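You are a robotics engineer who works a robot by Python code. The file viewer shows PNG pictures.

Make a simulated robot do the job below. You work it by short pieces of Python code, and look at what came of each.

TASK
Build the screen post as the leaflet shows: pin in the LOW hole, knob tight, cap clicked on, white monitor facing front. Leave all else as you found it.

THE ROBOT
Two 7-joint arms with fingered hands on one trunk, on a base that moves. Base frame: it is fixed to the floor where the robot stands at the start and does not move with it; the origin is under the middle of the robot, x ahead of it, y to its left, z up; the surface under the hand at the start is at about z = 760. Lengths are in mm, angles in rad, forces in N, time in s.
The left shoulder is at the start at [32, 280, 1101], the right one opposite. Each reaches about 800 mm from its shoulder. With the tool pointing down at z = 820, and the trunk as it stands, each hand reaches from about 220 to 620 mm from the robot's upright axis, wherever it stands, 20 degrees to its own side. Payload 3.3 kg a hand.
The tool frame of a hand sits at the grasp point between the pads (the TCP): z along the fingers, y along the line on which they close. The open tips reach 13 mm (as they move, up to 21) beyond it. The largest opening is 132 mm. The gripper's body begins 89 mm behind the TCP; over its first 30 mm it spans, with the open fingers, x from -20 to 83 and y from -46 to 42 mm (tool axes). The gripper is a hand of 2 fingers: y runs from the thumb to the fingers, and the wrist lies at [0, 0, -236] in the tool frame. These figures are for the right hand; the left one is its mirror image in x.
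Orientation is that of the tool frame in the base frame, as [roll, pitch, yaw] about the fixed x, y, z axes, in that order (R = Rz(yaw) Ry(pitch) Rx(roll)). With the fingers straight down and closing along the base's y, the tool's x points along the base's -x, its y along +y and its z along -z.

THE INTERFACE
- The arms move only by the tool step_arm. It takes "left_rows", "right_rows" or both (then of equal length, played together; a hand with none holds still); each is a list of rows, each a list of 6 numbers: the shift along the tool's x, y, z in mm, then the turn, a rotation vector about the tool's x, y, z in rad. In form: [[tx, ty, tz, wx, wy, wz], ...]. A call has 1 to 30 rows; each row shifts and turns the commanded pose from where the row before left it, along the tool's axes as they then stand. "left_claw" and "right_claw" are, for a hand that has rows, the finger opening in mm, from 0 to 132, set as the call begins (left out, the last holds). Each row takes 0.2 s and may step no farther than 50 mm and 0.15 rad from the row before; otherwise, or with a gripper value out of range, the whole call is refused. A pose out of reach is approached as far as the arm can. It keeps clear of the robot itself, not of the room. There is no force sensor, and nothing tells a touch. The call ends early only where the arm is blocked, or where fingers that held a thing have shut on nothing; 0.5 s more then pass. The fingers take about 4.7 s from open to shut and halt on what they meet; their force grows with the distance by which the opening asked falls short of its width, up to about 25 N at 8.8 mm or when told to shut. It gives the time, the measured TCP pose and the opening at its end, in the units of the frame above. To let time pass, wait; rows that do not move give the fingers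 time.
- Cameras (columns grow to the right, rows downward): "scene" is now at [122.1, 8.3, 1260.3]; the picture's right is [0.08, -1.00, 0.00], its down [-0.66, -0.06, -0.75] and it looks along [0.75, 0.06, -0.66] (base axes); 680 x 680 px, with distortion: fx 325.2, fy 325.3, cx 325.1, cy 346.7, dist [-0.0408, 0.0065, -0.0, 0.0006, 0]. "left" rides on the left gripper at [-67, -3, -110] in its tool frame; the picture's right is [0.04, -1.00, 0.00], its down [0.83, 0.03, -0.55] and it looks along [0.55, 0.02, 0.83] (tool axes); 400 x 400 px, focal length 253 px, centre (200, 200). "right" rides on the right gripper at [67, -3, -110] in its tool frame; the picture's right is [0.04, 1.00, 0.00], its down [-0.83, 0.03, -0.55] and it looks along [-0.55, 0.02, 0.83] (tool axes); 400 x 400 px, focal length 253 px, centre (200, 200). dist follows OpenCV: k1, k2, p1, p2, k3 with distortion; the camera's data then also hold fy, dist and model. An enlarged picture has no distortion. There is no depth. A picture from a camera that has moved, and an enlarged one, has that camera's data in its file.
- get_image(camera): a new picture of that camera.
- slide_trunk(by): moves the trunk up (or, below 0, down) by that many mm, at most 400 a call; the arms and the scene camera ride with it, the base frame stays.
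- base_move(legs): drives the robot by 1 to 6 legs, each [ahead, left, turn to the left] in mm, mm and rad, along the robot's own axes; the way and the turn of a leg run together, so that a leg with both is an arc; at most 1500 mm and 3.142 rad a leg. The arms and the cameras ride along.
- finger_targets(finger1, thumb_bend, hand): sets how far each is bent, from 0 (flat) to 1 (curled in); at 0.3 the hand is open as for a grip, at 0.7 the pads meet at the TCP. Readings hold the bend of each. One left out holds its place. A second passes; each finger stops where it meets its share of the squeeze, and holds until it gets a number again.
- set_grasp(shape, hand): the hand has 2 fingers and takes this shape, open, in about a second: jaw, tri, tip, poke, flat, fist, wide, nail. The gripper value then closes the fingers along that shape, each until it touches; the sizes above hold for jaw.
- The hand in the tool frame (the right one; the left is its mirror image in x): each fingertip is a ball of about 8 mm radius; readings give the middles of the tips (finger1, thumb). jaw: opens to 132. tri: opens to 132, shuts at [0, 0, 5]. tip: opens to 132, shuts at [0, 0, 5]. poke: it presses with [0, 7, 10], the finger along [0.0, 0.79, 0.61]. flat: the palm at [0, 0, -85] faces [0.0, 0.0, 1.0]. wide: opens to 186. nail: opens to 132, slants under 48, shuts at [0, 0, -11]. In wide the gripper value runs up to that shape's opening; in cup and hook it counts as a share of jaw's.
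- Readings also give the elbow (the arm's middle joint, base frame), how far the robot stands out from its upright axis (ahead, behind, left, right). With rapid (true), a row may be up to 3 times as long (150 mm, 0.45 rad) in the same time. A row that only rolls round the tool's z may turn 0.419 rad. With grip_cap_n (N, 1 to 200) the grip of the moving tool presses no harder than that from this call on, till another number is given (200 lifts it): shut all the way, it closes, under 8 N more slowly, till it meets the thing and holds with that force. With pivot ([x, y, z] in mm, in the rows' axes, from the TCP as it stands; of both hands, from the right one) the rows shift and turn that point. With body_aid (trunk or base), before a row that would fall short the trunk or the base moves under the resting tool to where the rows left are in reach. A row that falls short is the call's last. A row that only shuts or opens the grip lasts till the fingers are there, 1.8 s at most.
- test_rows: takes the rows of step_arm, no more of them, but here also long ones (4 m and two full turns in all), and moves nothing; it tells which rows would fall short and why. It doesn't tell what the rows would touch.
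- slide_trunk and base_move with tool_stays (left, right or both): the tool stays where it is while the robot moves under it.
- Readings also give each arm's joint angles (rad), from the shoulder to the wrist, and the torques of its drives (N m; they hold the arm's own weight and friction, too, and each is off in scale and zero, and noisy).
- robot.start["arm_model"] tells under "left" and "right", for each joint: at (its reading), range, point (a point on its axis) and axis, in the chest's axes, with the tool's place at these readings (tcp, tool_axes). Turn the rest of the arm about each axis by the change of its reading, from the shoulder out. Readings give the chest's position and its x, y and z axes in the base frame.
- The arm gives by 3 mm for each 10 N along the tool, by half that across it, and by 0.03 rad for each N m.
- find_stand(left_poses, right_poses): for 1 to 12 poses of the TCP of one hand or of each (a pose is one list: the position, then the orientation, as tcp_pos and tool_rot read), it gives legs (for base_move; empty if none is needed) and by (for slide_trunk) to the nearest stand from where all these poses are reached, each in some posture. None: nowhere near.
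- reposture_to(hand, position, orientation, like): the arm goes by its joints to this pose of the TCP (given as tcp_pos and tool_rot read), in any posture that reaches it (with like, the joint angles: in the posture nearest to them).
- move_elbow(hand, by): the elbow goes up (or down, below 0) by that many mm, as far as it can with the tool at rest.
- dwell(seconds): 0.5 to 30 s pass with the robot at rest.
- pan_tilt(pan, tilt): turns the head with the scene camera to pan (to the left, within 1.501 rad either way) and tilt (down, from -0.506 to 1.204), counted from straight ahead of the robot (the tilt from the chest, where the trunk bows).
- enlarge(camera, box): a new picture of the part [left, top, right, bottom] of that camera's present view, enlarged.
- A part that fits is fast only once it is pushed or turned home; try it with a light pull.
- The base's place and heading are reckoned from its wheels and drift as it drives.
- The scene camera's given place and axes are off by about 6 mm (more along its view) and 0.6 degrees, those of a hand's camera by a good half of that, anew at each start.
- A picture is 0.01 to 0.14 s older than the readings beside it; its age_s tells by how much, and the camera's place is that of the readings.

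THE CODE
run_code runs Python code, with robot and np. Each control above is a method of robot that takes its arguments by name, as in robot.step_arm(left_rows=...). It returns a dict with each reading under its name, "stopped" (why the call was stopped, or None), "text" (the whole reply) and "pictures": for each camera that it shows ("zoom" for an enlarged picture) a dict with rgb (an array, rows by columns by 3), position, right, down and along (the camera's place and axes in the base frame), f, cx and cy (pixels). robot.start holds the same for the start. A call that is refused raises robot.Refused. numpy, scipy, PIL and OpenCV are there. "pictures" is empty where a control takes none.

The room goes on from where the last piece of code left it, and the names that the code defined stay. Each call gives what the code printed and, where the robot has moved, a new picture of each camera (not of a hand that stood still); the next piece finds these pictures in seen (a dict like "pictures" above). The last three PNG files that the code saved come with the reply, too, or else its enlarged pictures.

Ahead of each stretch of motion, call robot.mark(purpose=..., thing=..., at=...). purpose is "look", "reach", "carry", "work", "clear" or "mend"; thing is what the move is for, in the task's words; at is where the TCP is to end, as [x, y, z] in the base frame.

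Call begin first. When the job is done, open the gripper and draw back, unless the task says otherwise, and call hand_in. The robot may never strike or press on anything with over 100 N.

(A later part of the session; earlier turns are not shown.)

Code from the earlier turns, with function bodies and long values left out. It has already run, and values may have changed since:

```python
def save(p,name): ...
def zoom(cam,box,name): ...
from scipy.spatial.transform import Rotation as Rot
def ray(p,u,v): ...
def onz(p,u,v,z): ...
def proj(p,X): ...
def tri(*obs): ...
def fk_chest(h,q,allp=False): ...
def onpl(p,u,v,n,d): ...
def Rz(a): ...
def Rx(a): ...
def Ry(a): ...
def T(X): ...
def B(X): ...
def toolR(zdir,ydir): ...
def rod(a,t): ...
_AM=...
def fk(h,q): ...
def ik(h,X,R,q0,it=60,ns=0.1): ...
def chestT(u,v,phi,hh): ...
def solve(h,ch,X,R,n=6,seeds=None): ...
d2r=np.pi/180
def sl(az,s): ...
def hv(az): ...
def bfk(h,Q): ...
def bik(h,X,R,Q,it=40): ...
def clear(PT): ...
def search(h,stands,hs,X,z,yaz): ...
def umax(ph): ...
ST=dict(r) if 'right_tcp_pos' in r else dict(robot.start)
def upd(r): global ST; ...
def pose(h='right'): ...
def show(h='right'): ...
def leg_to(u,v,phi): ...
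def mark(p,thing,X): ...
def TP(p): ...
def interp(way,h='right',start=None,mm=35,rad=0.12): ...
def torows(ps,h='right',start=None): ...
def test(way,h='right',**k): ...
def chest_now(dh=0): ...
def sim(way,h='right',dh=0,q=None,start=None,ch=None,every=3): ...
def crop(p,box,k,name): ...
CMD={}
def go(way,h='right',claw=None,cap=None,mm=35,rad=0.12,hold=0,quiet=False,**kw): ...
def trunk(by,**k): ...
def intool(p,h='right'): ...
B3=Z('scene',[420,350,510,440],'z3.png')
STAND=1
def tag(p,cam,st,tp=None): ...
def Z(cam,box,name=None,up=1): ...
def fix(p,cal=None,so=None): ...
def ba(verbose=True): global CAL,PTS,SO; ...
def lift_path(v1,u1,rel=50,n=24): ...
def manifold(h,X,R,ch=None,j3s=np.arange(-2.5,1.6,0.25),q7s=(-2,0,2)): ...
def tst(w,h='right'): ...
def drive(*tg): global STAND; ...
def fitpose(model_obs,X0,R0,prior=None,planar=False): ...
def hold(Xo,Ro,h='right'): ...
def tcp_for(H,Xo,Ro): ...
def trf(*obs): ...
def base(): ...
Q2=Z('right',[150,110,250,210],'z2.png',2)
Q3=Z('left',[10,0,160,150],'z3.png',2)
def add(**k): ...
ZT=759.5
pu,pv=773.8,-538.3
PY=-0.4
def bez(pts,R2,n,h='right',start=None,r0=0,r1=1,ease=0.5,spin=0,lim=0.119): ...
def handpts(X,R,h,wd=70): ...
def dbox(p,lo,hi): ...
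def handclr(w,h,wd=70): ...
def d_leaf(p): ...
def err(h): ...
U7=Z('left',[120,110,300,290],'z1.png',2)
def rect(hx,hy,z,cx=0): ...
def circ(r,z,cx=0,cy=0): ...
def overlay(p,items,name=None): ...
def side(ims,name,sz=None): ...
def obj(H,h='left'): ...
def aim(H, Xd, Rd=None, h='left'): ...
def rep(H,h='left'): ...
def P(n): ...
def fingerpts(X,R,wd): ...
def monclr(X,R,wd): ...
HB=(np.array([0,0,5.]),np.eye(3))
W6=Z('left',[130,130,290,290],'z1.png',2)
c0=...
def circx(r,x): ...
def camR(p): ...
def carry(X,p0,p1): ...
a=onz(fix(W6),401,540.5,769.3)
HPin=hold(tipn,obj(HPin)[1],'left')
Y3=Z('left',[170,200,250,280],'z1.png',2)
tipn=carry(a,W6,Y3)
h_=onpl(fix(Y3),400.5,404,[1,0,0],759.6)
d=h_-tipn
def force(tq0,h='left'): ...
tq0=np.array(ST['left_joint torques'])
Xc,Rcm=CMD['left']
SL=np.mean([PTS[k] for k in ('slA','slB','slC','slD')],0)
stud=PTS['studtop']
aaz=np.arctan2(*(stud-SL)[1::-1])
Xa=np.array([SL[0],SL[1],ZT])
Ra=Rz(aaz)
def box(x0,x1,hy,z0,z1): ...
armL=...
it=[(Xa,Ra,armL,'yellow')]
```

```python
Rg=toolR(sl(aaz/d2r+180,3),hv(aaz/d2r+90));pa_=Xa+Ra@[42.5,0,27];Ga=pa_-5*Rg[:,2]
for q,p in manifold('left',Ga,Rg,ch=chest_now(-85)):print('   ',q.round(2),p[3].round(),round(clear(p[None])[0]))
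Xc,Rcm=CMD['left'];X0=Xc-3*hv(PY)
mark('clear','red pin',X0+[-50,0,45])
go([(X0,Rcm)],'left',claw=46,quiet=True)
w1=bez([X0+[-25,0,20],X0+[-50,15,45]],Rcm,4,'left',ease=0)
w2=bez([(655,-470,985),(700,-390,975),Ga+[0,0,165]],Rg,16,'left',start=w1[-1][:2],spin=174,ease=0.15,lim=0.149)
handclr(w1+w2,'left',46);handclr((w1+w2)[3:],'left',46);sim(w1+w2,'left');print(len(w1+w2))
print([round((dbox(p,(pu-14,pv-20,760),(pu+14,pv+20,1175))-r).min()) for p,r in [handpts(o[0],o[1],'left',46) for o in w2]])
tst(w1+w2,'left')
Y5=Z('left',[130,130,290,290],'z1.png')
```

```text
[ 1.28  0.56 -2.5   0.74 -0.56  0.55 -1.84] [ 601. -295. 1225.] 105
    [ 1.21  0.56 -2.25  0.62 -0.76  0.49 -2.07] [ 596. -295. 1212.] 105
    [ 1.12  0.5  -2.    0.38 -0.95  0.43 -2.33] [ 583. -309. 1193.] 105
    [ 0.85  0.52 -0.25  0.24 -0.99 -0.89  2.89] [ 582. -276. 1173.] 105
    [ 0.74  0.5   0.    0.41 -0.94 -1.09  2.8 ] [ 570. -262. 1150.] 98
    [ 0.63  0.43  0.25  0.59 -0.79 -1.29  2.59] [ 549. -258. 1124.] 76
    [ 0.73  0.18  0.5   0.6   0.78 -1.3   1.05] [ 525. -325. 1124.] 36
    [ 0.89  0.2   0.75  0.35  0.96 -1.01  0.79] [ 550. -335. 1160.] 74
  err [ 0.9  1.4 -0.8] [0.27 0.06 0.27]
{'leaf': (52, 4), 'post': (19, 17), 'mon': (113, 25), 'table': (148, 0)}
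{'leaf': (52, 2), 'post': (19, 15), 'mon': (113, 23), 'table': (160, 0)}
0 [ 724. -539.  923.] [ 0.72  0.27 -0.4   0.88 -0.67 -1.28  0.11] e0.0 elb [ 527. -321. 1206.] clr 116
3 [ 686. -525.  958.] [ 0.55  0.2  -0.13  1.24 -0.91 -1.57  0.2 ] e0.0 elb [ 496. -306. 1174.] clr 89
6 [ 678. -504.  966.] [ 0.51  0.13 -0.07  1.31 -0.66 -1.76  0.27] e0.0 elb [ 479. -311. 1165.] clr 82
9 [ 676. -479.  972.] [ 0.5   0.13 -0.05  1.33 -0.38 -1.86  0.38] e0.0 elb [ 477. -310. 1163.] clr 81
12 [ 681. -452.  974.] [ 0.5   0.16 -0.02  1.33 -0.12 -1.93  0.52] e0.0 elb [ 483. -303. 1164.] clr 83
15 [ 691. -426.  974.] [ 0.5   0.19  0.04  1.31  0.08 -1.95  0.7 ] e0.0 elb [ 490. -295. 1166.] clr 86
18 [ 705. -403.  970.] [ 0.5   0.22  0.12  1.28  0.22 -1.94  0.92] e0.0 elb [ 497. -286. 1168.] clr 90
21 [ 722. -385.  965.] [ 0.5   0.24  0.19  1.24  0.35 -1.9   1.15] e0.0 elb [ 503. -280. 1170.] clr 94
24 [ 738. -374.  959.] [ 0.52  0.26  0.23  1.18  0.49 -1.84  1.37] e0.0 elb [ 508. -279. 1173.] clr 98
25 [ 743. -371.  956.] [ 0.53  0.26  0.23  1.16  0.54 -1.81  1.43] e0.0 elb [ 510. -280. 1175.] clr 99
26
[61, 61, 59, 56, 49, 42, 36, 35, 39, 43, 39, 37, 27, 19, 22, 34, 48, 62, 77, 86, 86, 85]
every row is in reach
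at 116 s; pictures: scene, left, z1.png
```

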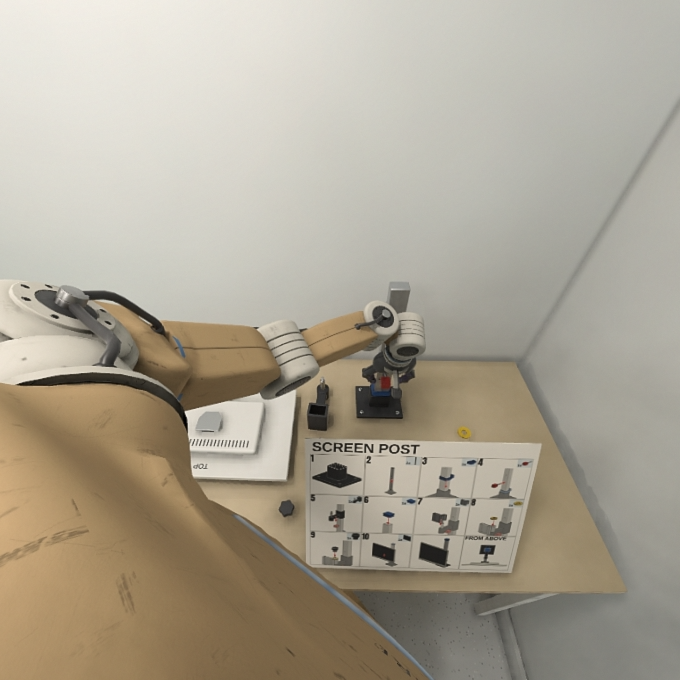

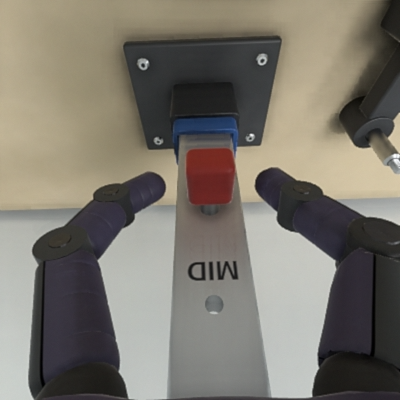

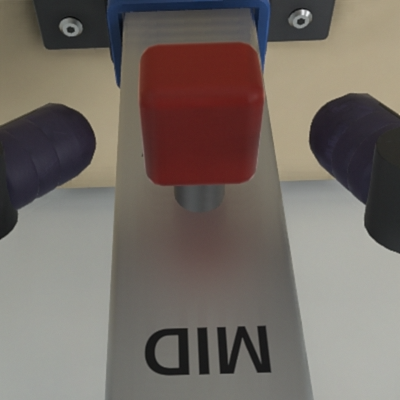

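```python
w2=bez([(645,-455,980),(690,-370,965),Ga+[0,0,140]],Rg,16,'left',start=w1[-1][:2],spin=174,ease=0.15,lim=0.149)
handclr(w1+w2,'left',46)
mark('reach','arm',Ga)
if tst(w1+w2,'left'):
    go(w1+w2,'left',claw=42)
    trunk(-80);show('left')
    AA1=Z('left',[100,0,320,220],'z1.png',2)
    AA2=Z('scene',[345,320,425,400],'z2.png')
```

```text
{'leaf': (50, 5), 'post': (22, 0), 'mon': (89, 25), 'table': (148, 0)}
every row is in reach
t 121.6 left X [ 743.8 -369.4  932.3] z [-0.054  0.013 -0.998] y [0.103 0.995 0.008] w 41.1
  q [ 0.489  0.23   0.347  1.154  0.236 -1.742  1.646] tq [10.57  3.98 -0.76  5.7  -0.03 -0.12 -0.11] elb [ 499. -277. 1167.] h 301 base [ 119.  -389.9] -47.38
  err [0.9 1.7 0.8] [0.45 0.11 0.13]
t 123.1 left X [ 741.8 -368.9  852. ] z [-0.052  0.013 -0.999] y [0.106 0.994 0.008] w 41.1
  q [ 0.522  0.237  0.253  1.096  0.586 -1.731  1.368] tq [11.85  4.18 -0.01  4.82 -0.01  0.03  0.  ] elb [ 505. -282. 1092.] h 222 base [ 119.  -389.9] -47.38
at 123 s; pictures: scene, right, left, z1.png, z2.png
```

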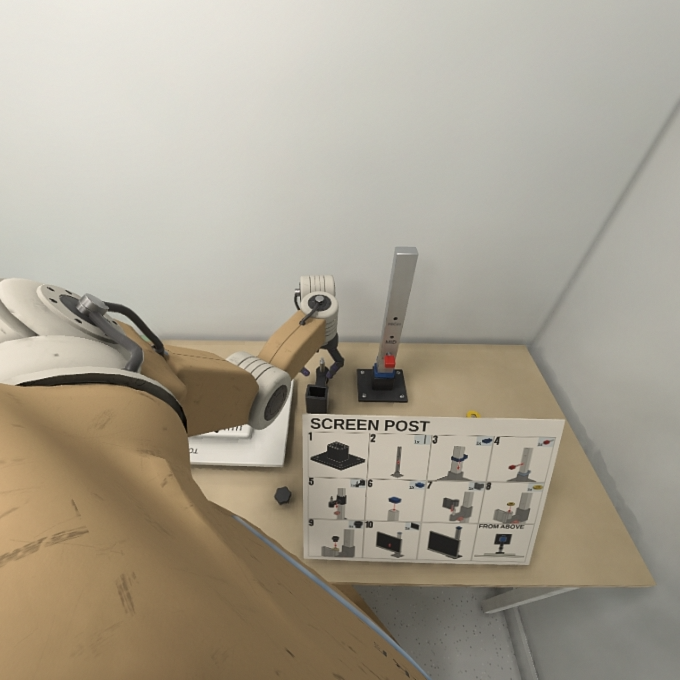

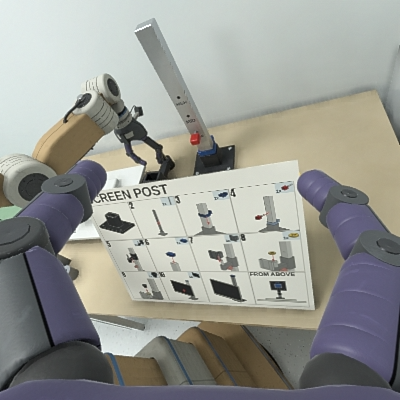

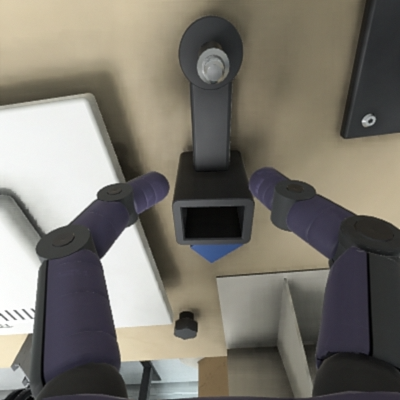

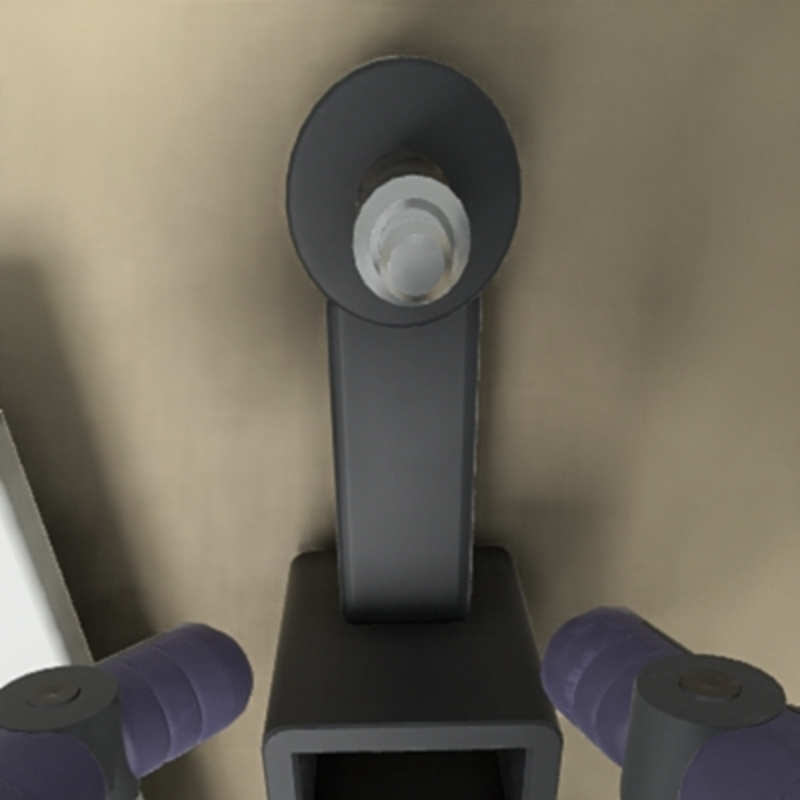

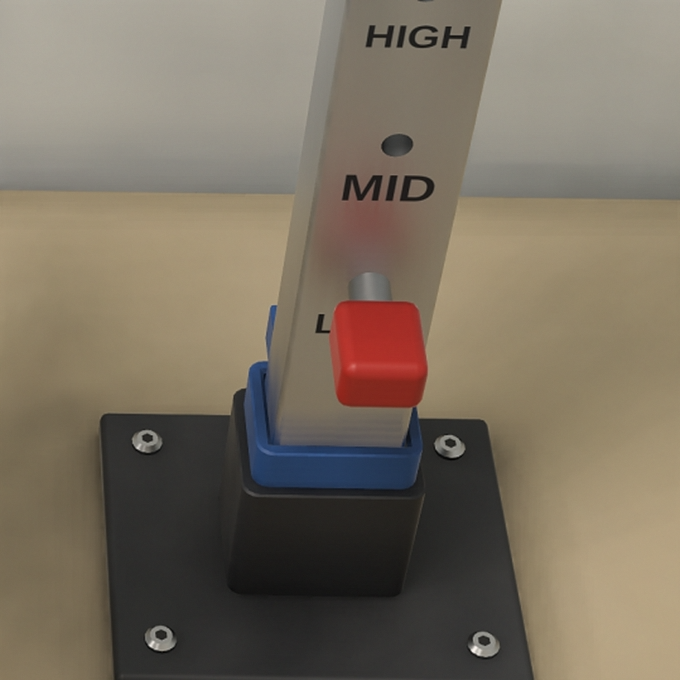

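```python
AA0=tag(TP(seen['left']),'left',STAND);AA3=Z('left',[160,180,280,300])
f_=fix(AA1)
print('stud',onz(f_,415,263,847),'boss',onz(f_,404,197,799.5),'beam',onz(f_,341,622,795.5),onz(f_,470,620,795.5),'sleeve',onz(f_,293,753,829.5),onz(f_,526,750,829.5),'leafbase',onz(fix(AA0),217,277,761),onz(fix(AA0),288,277,762))
pa_=pa_+[0,0,-0.5]
Xc,Rcm=aim(HB,pa_,Rg);w=bez([Xc],Rcm,6,'left')
if tst(w,'left'):
    go(w,'left');rep(HB)
    AA4=Z('left',[0,0,400,400])
    go([aim(HB,pa_)],'left',claw=0,hold=4);print(ST['left_fingertips'])
    AA5=Z('left',[0,0,400,400],'z1.png',2)
```

```text
stud [ 794.88  -375.684  847.   ] boss [ 795.921 -376.052  799.5  ] beam [ 723.664 -354.69   795.5  ] [ 720.421 -380.29   795.5  ] sleeve [ 717.959 -346.126  829.5  ] [ 712.833 -386.459  829.5  ] leafbase [ 552.851 -355.18   761.   ] [ 542.078 -441.262  762.   ]
every row is in reach
t 124.8 left X [ 744.  -371.9  790.5] z [-0.054  0.007 -0.998] y [0.105 0.994 0.002] w 41.1
  q [ 0.599  0.19   0.41   0.785  0.483 -1.435  1.372] tq [11.52  3.54 -0.91  5.14  0.1   0.01 -0.05] elb [ 510. -303. 1104.] h 222 base [ 119.  -389.9] -47.38
  err [ 1.  -0.8 -0.5] [ 0.11  0.14 -0.02]
  obj [ 743.7 -371.8  785.5] [179.91  -3.15 173.96]
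t 126.8 left X [ 742.7 -370.5  791.3] z [-0.054  0.007 -0.998] y [0.105 0.994 0.002] w 22.3
  q [ 0.592  0.188  0.407  0.801  0.489 -1.443  1.368] tq [13.07  3.85 -0.8   5.91  0.08 -0.12 -0.14] elb [ 508. -302. 1101.] h 222 base [ 119.  -389.9] -47.38
  err [ 0.7 -0.3 -0.2] [ 0.11  0.14 -0.02]
[[-0.5, 18.2, 5.3], [0.1, -17.5, 4.0]]
at 127 s; pictures: scene, left, z1.png
```

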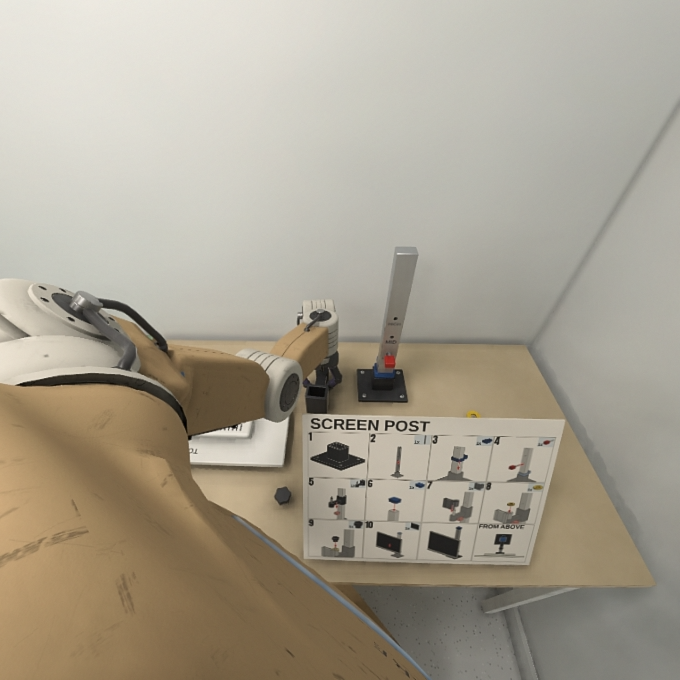

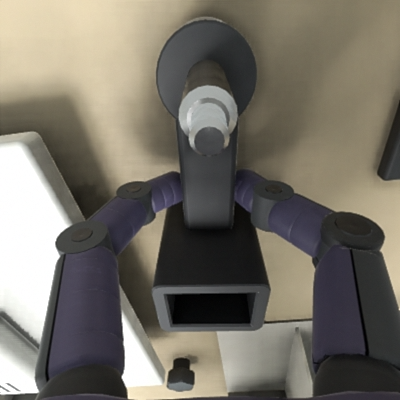

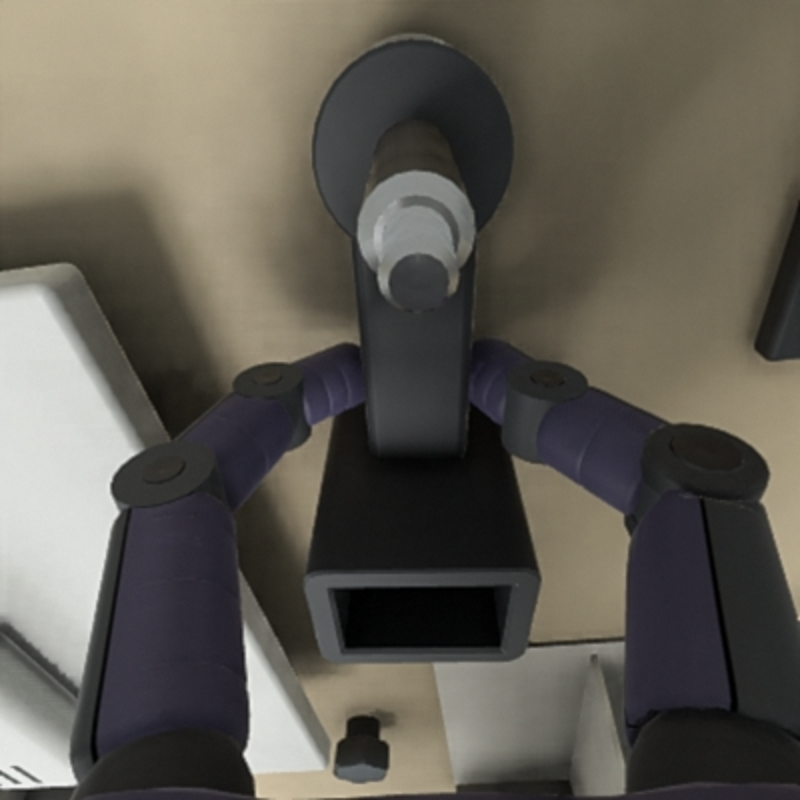

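```python
armm=[(14.7,20.7,70),(14.7,-20.7,70),(-14.7,20.7,70),(-14.7,-20.7,70),(96,0,88)]
uvA=[(328,588),(519,586),(343,648),(504,647),(419.5,280)]
Xo,Ro=fitpose([(m,AA5,*p) for m,p in zip(armm,uvA)],Xa,Ra,planar=True,prior=lambda X,R:[0.5*(X[2]-ZT)])
HA=hold(Xo,Ro,'left')
Xtop,Rt=tcp_for(HA,(pu+0.5,pv,1182),Rz((180+PY)*d2r));print(Xtop)
mark('carry','arm',Xtop)
trunk(150);show('left')
AA6=Z('left',[0,0,400,400],'z1.png',2)
for q,p in manifold('left',Xtop,Rt):print('   ',q.round(2),p[3].round(),p[4].round())
```

```text
fit [ 699.5 -364.6  759.5] rpy [-0.   -0.   -6.18] res [ 0.9 -0.3 -1.2 -0.8  0.5  1.2 -0.3  0.6  0.2 -0.5 -0.  -0.1 -0. ]
[ 730.775 -536.696 1213.841]
t 129.2 left X [ 744.4 -372.2  940.5] z [-0.051  0.003 -0.999] y [ 0.105  0.994 -0.003] w 22.3
  q [ 0.696  0.161  0.492  0.656  0.794 -1.318  1.04 ] tq [13.35  3.48 -1.69  5.55  0.11 -0.13 -0.12] elb [ 520. -319. 1270.] h 372 base [ 119.  -389.9] -47.38
    [ 1.93  0.29 -2.5   0.94 -1.06  0.7   1.51] [ 573. -371. 1553.] [ 670. -539. 1502.]
    [ 1.84  0.3  -2.25  0.76 -1.31  0.55  1.29] [ 575. -377. 1531.] [ 679. -546. 1508.]
at 129 s; pictures: scene, right, left, z1.png
```

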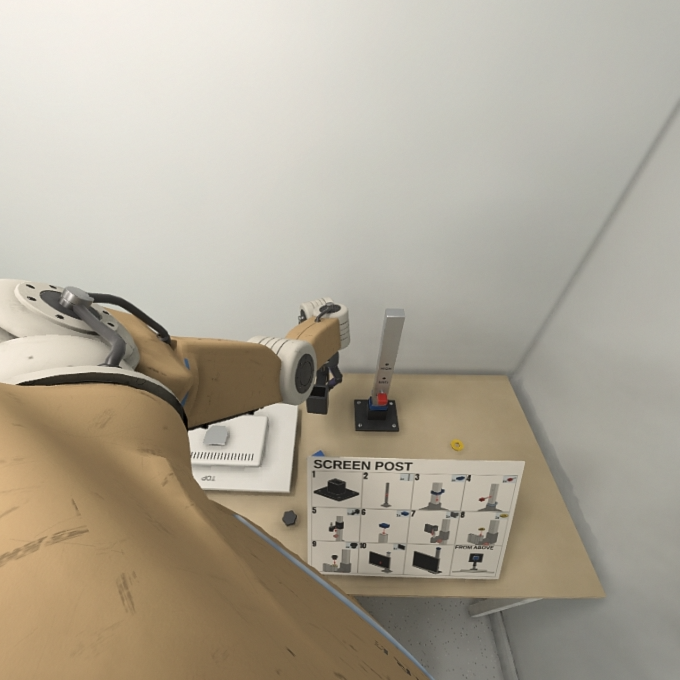

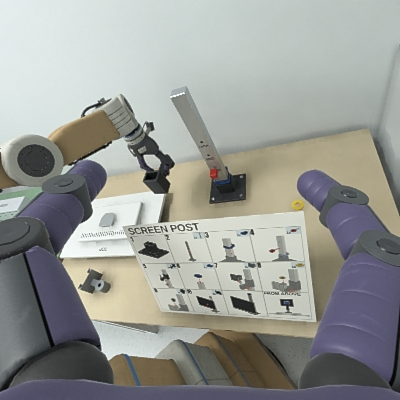

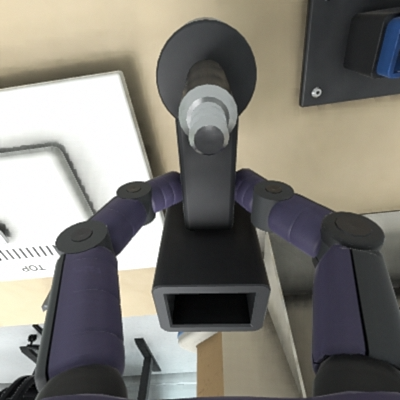

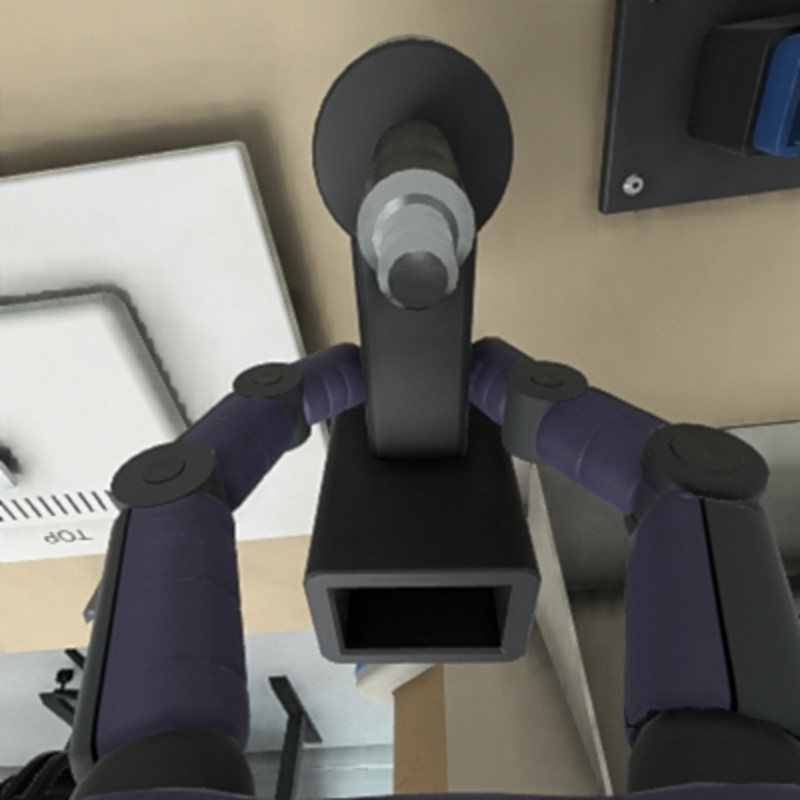

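```python
def manifold5(h,X,R,ch=None,j5s=np.arange(-1.4,1.41,0.2),q7s=(-2,0,2)):
    c,Rc=ch or chest_now();m=_AM[h]
    seeds=[[j1,j2,j3,j4,j5,j6,j7] for j5 in j5s for j1,j2,j3,j6 in ((1.8,.4,-2.3,.6),(0.7,0.3,0,-1.5),(1.3,.7,-1.3,-.3),(-.5,2.4,.5,.5)) for j4 in (0.6,1.5) for j7 in q7s]
    Q=np.array(seeds);Xc=Rc.T@(np.array(X)-c);RR=Rc.T@R
    for k in range(61):
        x,r,P,A=bfk(h,Q);e=np.c_[(Xc-x)/200,Rot.from_matrix(RR@r.transpose(0,2,1)).as_rotvec()]
        if k==60:break
        JT=np.concatenate([np.cross(A,x[:,None]-P)/200,A],2);JT[:,4]=0;J=JT.transpose(0,2,1)
        dq=(JT@np.linalg.solve(J@JT+0.001*np.eye(6),e[...,None]))[...,0];dq*=np.minimum(1,0.3/(np.abs(dq).max(1)+1e-9))[:,None]
        Q=np.clip(Q+dq,m['lo'],m['hi'])
    ok=200*np.linalg.norm(e,axis=1)<1;PT=P@Rc.T+c;out=[]
    for q,p in zip(Q[ok],PT[ok]):
        if not any(np.abs(q-o[0]).max()<0.1 for o in out):out.append((q,p))
    return sorted(out,key=lambda o:(o[0][1]>2,o[0][2]))
def pm(*a,**k):
    for q,p in manifold5(*a,**k):print('   ',q.round(2),p[3].round(),p[4].round(),round(clear(p[None])[0]))
pm('left',Xtop,Rt);print()
Xm=np.array([665,-440,985.]);pm('left',Xm,Rt)
w=bez([(690,-370,960),(620,-430,990),(680,-480,1280),Xtop+[-5,5,40],Xtop],Rt,24,'left',spin=-174,r1=0.7,ease=0.2,lim=0.149);print(len(w))
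sim(w,'left');tst(w,'left')
```

```text
[ 1.95  0.28 -2.55  0.97 -1.    0.72  1.56] [ 572. -371. 1557.] [ 668. -537. 1500.] 374
    [ 1.88  0.3  -2.37  0.85 -1.2   0.62  1.39] [ 575. -374. 1541.] [ 674. -544. 1505.] 374
    [ 1.79  0.29 -2.14  0.67 -1.4   0.47  1.19] [ 574. -381. 1522.] [ 684. -548. 1511.] 374
    [ 1.77 -0.07  2.02  0.67  1.4   0.47 -2.93] [ 539. -423. 1520.] [ 721. -505. 1513.] 374

    [ 1.57  0.51 -2.56  1.38 -0.6   0.1   1.77] [ 611. -319. 1449.] [ 641. -438. 1291.] 151
    [ 1.46  0.61 -2.28  1.34 -0.8   0.01  1.61] [ 616. -296. 1427.] [ 647. -439. 1292.] 151
    [ 1.3   0.68 -1.93  1.29 -1.   -0.12  1.45] [ 615. -275. 1399.] [ 656. -438. 1292.] 151
    [ 1.08  0.7  -1.48  1.22 -1.2  -0.32  1.26] [ 606. -258. 1363.] [ 669. -433. 1289.] 151
    [ 0.82  0.64 -0.9   1.13 -1.4  -0.63  1.05] [ 584. -251. 1318.] [ 685. -419. 1280.] 151
    [ 0.44  0.1  -0.12  1.22  1.2  -1.68 -1.88] [ 459. -306. 1223.] [ 585. -461. 1210.] 133
    [ 0.5   0.07 -0.1   1.13  1.4  -1.64 -2.09] [ 462. -323. 1231.] [ 591. -475. 1213.] 139
    [ 0.39  0.11 -0.1   1.29  1.   -1.69 -1.69] [ 454. -296. 1217.] [ 583. -448. 1209.] 130
    [ 0.36  0.11 -0.06  1.34  0.8  -1.69 -1.53] [ 449. -288. 1212.] [ 582. -436. 1209.] 128
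    [ 0.33  0.11 -0.01  1.38  0.6  -1.69 -1.37] [ 444. -282. 1209.] [ 584. -425. 1209.] 127
    [ 0.31  0.1   0.05  1.4   0.4  -1.69 -1.22] [ 440. -279. 1207.] [ 587. -415. 1209.] 126
    [ 0.3   0.09  0.11  1.42  0.2  -1.69 -1.08] [ 438. -277. 1206.] [ 591. -406. 1209.] 126
    [ 0.3   0.08  0.16  1.42 -0.   -1.69 -0.93] [ 436. -277. 1205.] [ 596. -398. 1209.] 126
    [ 0.3   0.08  0.22  1.42 -0.2  -1.69 -0.79] [ 437. -279. 1205.] [ 603. -390. 1210.] 127
    [ 0.32  0.07  0.28  1.4  -0.4  -1.69 -0.64] [ 439. -281. 1207.] [ 611. -383. 1210.] 128
    [ 0.34  0.07  0.33  1.38 -0.6  -1.69 -0.49] [ 443. -284. 1209.] [ 620. -378. 1211.] 130
    [ 0.36  0.08  0.38  1.34 -0.8  -1.69 -0.34] [ 449. -287. 1212.] [ 630. -373. 1211.] 132
    [ 0.48  0.16  0.39  1.13 -1.4  -1.64  0.23] [ 486. -291. 1233.] [ 669. -371. 1217.] 151
    [ 0.4   0.09  0.41  1.29 -1.   -1.69 -0.17] [ 458. -289. 1217.] [ 641. -370. 1212.] 136
    [ 0.44  0.11  0.42  1.22 -1.2  -1.68  0.01] [ 470. -291. 1224.] [ 654. -369. 1213.] 142
    [ 0.92 -0.32  1.11  1.13  1.4  -0.63 -2.91] [ 448. -432. 1311.] [ 639. -480. 1277.] 151
33
0 [ 738. -372.  943.] [ 0.68  0.16  0.47  0.67  0.79 -1.34  0.96] e0.0 elb [ 517. -322. 1268.] clr 169
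3 [ 716. -377.  954.] [ 0.55  0.13  0.3   0.91  0.86 -1.51  0.66] e0.0 elb [ 491. -311. 1243.] clr 147
6 [ 695. -389.  976.] [ 0.43  0.17  0.1   1.17  0.79 -1.7   0.5 ] e0.0 elb [ 474. -287. 1224.] clr 136
9 [ 679. -406. 1011.] [ 0.36  0.2   0.02  1.4   0.56 -1.86  0.4 ] e0.0 elb [ 469. -269. 1217.] clr 141
12 [ 671. -427. 1059.] [ 0.39  0.19  0.03  1.56  0.29 -2.    0.25] e0.0 elb [ 471. -275. 1220.] clr 146
13 [ 671. -434. 1077.] [ 0.41  0.18  0.05  1.59  0.21 -2.01  0.17] e15.4 elb [ 473. -282. 1223.] clr 146
14 [ 671. -442. 1095.] [ 0.45  0.16  0.06  1.61  0.14 -2.01  0.09] e35.5 elb [ 477. -291. 1227.] clr 146
15 [ 673. -450. 1114.] [ 0.49  0.15  0.07  1.63  0.08 -2.01 -0.02] e55.0 elb [ 481. -301. 1233.] clr 148
16 [ 675. -458. 1132.] [ 0.54  0.14  0.08  1.63  0.04 -2.01 -0.13] e73.1 elb [ 486. -312. 1240.] clr 153
17 [ 678. -465. 1149.] [ 0.58  0.13  0.08  1.63  0.02 -2.01 -0.26] e89.1 elb [ 493. -321. 1249.] clr 159
18 [ 681. -473. 1165.] [ 0.63  0.13  0.08  1.62  0.   -2.01 -0.39] e102.1 elb [ 499. -331. 1258.] clr 166
19 [ 685. -480. 1180.] [ 0.68  0.12  0.08  1.6  -0.01 -2.01 -0.52] e111.7 elb [ 505. -339. 1268.] clr 175
20 [ 690. -488. 1194.] [ 0.73  0.12  0.08  1.57 -0.01 -2.01 -0.66] e117.5 elb [ 511. -347. 1278.] clr 184
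21 [ 695. -494. 1205.] [ 0.78  0.12  0.08  1.54 -0.01 -2.01 -0.8 ] e119.8 elb [ 517. -353. 1287.] clr 194
22 [ 700. -501. 1215.] [ 0.82  0.12  0.07  1.5  -0.01 -2.01 -0.88] e119.0 elb [ 522. -359. 1296.] clr 203
23 [ 704. -507. 1223.] [ 0.85  0.13  0.05  1.46  0.01 -2.01 -0.89] e115.5 elb [ 527. -362. 1305.] clr 212
24 [ 709. -513. 1228.] [ 0.88  0.13  0.04  1.41  0.02 -2.01 -0.89] e109.5 elb [ 531. -366. 1313.] clr 220
25 [ 713. -518. 1231.] [ 0.91  0.13  0.04  1.37  0.03 -2.01 -0.89] e101.6 elb [ 534. -369. 1319.] clr 227
26 [ 717. -522. 1233.] [ 0.93  0.13  0.03  1.32  0.03 -2.01 -0.9 ] e92.4 elb [ 536. -371. 1324.] clr 232
27 [ 721. -526. 1232.] [ 0.95  0.13  0.03  1.29  0.03 -2.01 -0.9 ] e82.6 elb [ 537. -373. 1328.] clr 236
28 [ 724. -529. 1230.] [ 0.96  0.13  0.02  1.25  0.04 -2.01 -0.9 ] e72.5 elb [ 538. -374. 1331.] clr 238
29 [ 727. -532. 1227.] [ 0.96  0.13  0.02  1.23  0.04 -2.01 -0.9 ] e62.6 elb [ 538. -375. 1332.] clr 240
30 [ 729. -534. 1223.] [ 0.96  0.13  0.02  1.2   0.04 -2.01 -0.9 ] e53.4 elb [ 538. -376. 1332.] clr 240
31 [ 730. -536. 1219.] [ 0.96  0.13  0.02  1.19  0.05 -2.01 -0.9 ] e45.1 elb [ 538. -376. 1332.] clr 239
32 [ 731. -537. 1214.] [ 0.96  0.13  0.02  1.17  0.05 -2.01 -0.9 ] e38.0 elb [ 537. -375. 1331.] clr 238
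left hand would fall short: row 7, 8, 9, 10, 11, 12, 13, 14, 15, 16, 17 (row 7: joint 6 at its end (1 is at the shoulder); short by 16.0 mm and 0.122 rad; another posture of the arm reaches the last pose; with body_aid the robot looks for a place from which the rows are in reach)
at 129 s; pictures: scene
```

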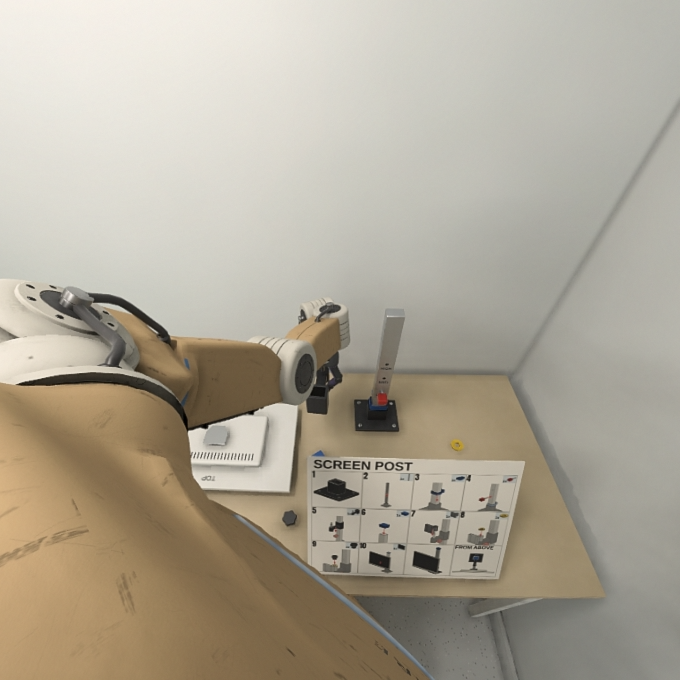

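```python
def jpath(q,h='left',qa=None):
    qa=np.array(ST[h+'_joint angles']) if qa is None else qa;c_,Rch=chest_now()
    for t in np.linspace(0,1,9):
        x,R,P_,A=fk(h,qa+(q-qa)*t);print((Rch@x+c_).round(),(Rch@R)[:,2].round(2),(Rch@P_[3]+c_).round())
jpath(np.array([1.3,.68,-1.93,1.29,-1.,-.12,1.45]))
Xm=np.array([665,-370,935.]);pm('left',Xm,Rt)
for via in ([(690,-330,940)],[(700,-370,940)],[(680,-270,940)]):
    w=bez(via+[Xm],Rt,12,'left',spin=-174,ease=0.1,lim=0.149);sim(w,'left',every=30)
```

```text
[ 741. -371.  944.] [-0.05  0.   -1.  ] [ 520. -323. 1271.]
[ 867. -410. 1035.] [ 0.37  0.05 -0.93] [ 538. -326. 1291.]
[ 938. -490. 1143.] [ 0.69 -0.06 -0.72] [ 553. -328. 1310.]
[ 941. -591. 1227.] [ 0.81 -0.28 -0.51] [ 566. -327. 1327.]
[ 890. -680. 1255.] [ 0.75 -0.52 -0.41] [ 577. -323. 1344.]
[ 814. -724. 1217.] [ 0.56 -0.67 -0.48] [ 588. -316. 1359.]
[ 742. -699. 1132.] [ 0.35 -0.64 -0.68] [ 598. -306. 1373.]
[ 693. -599. 1041.] [ 0.18 -0.4  -0.9 ] [ 607. -292. 1386.]
[ 665. -439.  985.] [ 0.06  0.   -1.  ] [ 615. -275. 1399.]
    [ 1.36  0.72 -2.39  1.37 -0.6  -0.05  1.55] [ 620. -258. 1405.] [ 651. -369. 1242.] 120
    [ 1.18  0.81 -2.01  1.33 -0.8  -0.15  1.36] [ 615. -229. 1380.] [ 659. -367. 1241.] 120
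    [ 0.92  0.85 -1.51  1.28 -1.   -0.32  1.15] [ 602. -205. 1346.] [ 669. -361. 1239.] 120
    [ 0.6   0.78 -0.86  1.21 -1.2  -0.59  0.89] [ 573. -190. 1300.] [ 680. -345. 1231.] 120
    [ 0.24  0.04  0.23  1.33  0.8  -1.51 -1.78] [ 419. -273. 1198.] [ 583. -384. 1171.] 98
    [ 0.21  0.06  0.24  1.37  0.6  -1.53 -1.6 ] [ 415. -263. 1195.] [ 581. -371. 1170.] 96
    [ 0.29  0.02  0.24  1.28  1.   -1.48 -1.99] [ 423. -287. 1203.] [ 587. -398. 1174.] 103
    [ 0.18  0.07  0.27  1.4   0.4  -1.54 -1.42] [ 413. -255. 1194.] [ 582. -359. 1169.] 96
    [ 0.17  0.07  0.3   1.41  0.2  -1.55 -1.26] [ 412. -250. 1193.] [ 585. -348. 1169.] 98
    [ 0.26  0.3   0.32  1.21 -1.2  -1.39  0.06] [ 474. -223. 1214.] [ 656. -300. 1184.] 120
    [ 0.37 -0.03  0.33  1.21  1.2  -1.39 -2.25] [ 429. -310. 1212.] [ 597. -413. 1181.] 111
    [ 0.16  0.08  0.34  1.42 -0.   -1.55 -1.1 ] [ 413. -246. 1192.] [ 589. -337. 1169.] 101
    [ 0.16  0.09  0.37  1.41 -0.2  -1.55 -0.93] [ 416. -243. 1193.] [ 595. -327. 1170.] 105
    [ 0.17  0.11  0.41  1.4  -0.4  -1.54 -0.77] [ 421. -240. 1194.] [ 603. -319. 1170.] 110
    [ 0.23  0.21  0.41  1.28 -1.   -1.48 -0.2 ] [ 452. -231. 1205.] [ 638. -301. 1177.] 120
    [ 0.18  0.13  0.43  1.37 -0.6  -1.53 -0.59] [ 428. -238. 1196.] [ 613. -311. 1171.] 116
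    [ 0.2   0.16  0.44  1.33 -0.8  -1.51 -0.41] [ 438. -235. 1199.] [ 624. -305. 1173.] 120
0 [ 740. -369.  940.] [ 0.68  0.17  0.48  0.66  0.76 -1.32  0.96] e0.0 elb [ 519. -320. 1269.] clr 169
21 [ 665. -370.  935.] [ 0.16  0.09  0.37  1.41 -0.17 -1.55 -0.95] e0.0 elb [ 415. -243. 1193.] clr 104
0 [ 741. -372.  940.] [ 0.69  0.17  0.48  0.64  0.75 -1.31  0.97] e0.0 elb [ 521. -322. 1271.] clr 171
21 [ 665. -370.  935.] [ 0.16  0.09  0.37  1.41 -0.18 -1.55 -0.95] e0.0 elb [ 415. -243. 1193.] clr 104
0 [ 739. -364.  940.] [ 0.67  0.17  0.48  0.68  0.77 -1.34  0.94] e0.0 elb [ 517. -318. 1266.] clr 167
21 [ 665. -370.  935.] [ 0.16  0.09  0.37  1.41 -0.18 -1.55 -0.95] e0.0 elb [ 415. -243. 1193.] clr 104
at 129 s; pictures: none, as the robot has not moved
```

```python
w=bez([(700,-360,940),Xm],Rt,12,'left',spin=-174,ease=0.1,lim=0.149);handclr(w,'left',22)
mark('carry','arm',Xtop)
if tst(w,'left'):
    go(w,'left')
    if ST['left_joint angles'][4]<0.02:
        upd(robot.move_elbow(hand='left',by=200));CMD.clear();show('left')
```

```text
{'leaf': (56, 21), 'post': (61, 7), 'mon': (97, 21), 'table': (160, 21)}
every row is in reach
t 134.2 left X [ 662.1 -371.7  936.4] z [ 0.053  0.001 -0.999] y [-0.004 -1.    -0.002] w 22.5
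  q [ 0.157  0.096  0.405  1.429 -0.374 -1.559 -0.791] tq [ 9.36  3.59 -0.13  5.91  0.18 -0.02 -0.01] elb [ 413. -236. 1194.] h 372 base [ 119.  -389.9] -47.38
  err [-2.9 -1.7  1.4] [0.18 0.12 0.04]
t 136.4 left X [ 663.8 -369.5  936.6] z [ 0.055 -0.003 -0.998] y [-0.003 -1.     0.003] w 22.5
  q [ 0.525  0.756 -0.709  1.234 -1.251 -0.675  0.857] tq [10.07  6.36  4.07  3.63  0.18  0.01 -0.15] elb [ 565. -183. 1289.] h 373 base [ 119.  -389.9] -47.38
at 136 s; pictures: scene, left
```

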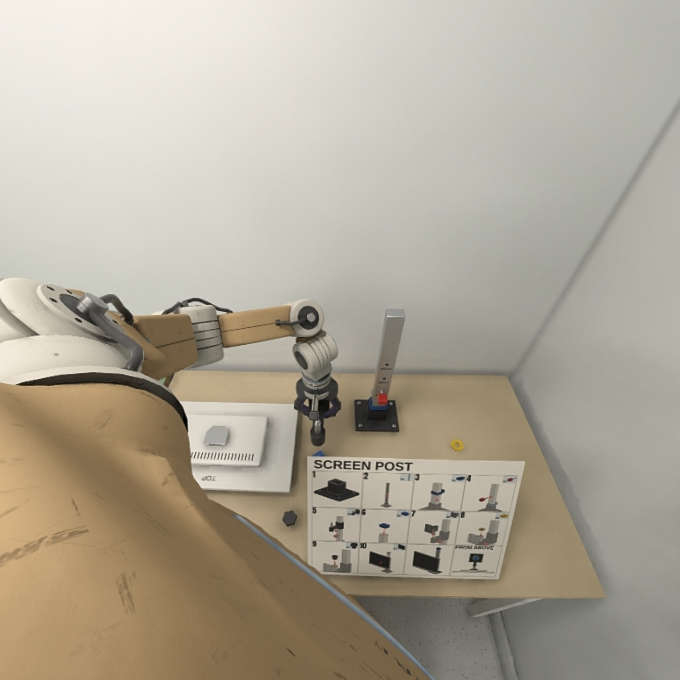

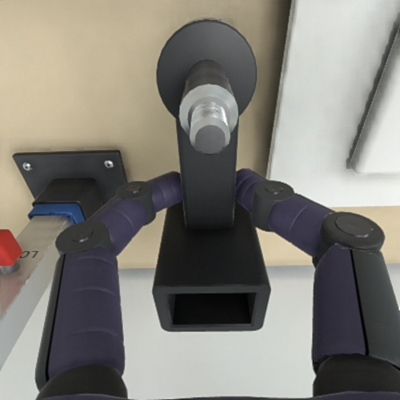

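```python
def mk(): return bez([(675,-380,1130),(710,-420,1300),Xtop+[0,5,45],Xtop],Rt,16,'left',ease=0.5)
w=mk();print([(o[0]-Xtop).round() for o in w[-9:]])
ok=tst(w,'left')
if not ok:
    upd(robot.move_elbow(hand='left',by=100));CMD.clear();show('left');w=mk();ok=tst(w,'left')
if ok:
    go(w,'left');rep(HA)
    AB1=Z('left',[0,0,400,400],'z1.png',2)
    AB2=Z('right',[125,45,205,125],'z2.png',2)
    AB3=Z('scene',[355,255,445,345],'z3.png')
```

```text
[array([-26.,  95.,   5.]), array([-19.,  76.,  22.]), array([-13.,  57.,  31.]), array([-9., 40., 33.]), array([-5., 25., 29.]), array([-2., 13., 23.]), array([-1.,  6., 14.]), array([-0.,  2.,  7.]), array([0., 0., 0.])]
every row is in reach
t 140.6 left X [ 731.1 -536.6 1211.3] z [ 0.055 -0.005 -0.998] y [-0.001 -1.     0.005] w 21.4
  q [ 1.873  0.339 -2.26   0.878 -1.265  0.534  1.36 ] tq [18.48 -0.64  2.84 -2.67  0.05 -0.02 -0.1 ] elb [ 583. -364. 1540.] h 372 base [ 119.  -389.9] -47.38
  err [ 0.3  0.1 -2.5] [-0.17  0.    0.19]
  obj [ 774.6 -538.1 1179.5] [  0.17  -0.   179.79]
at 141 s; pictures: scene, left, z1.png, z2.png, z3.png
```

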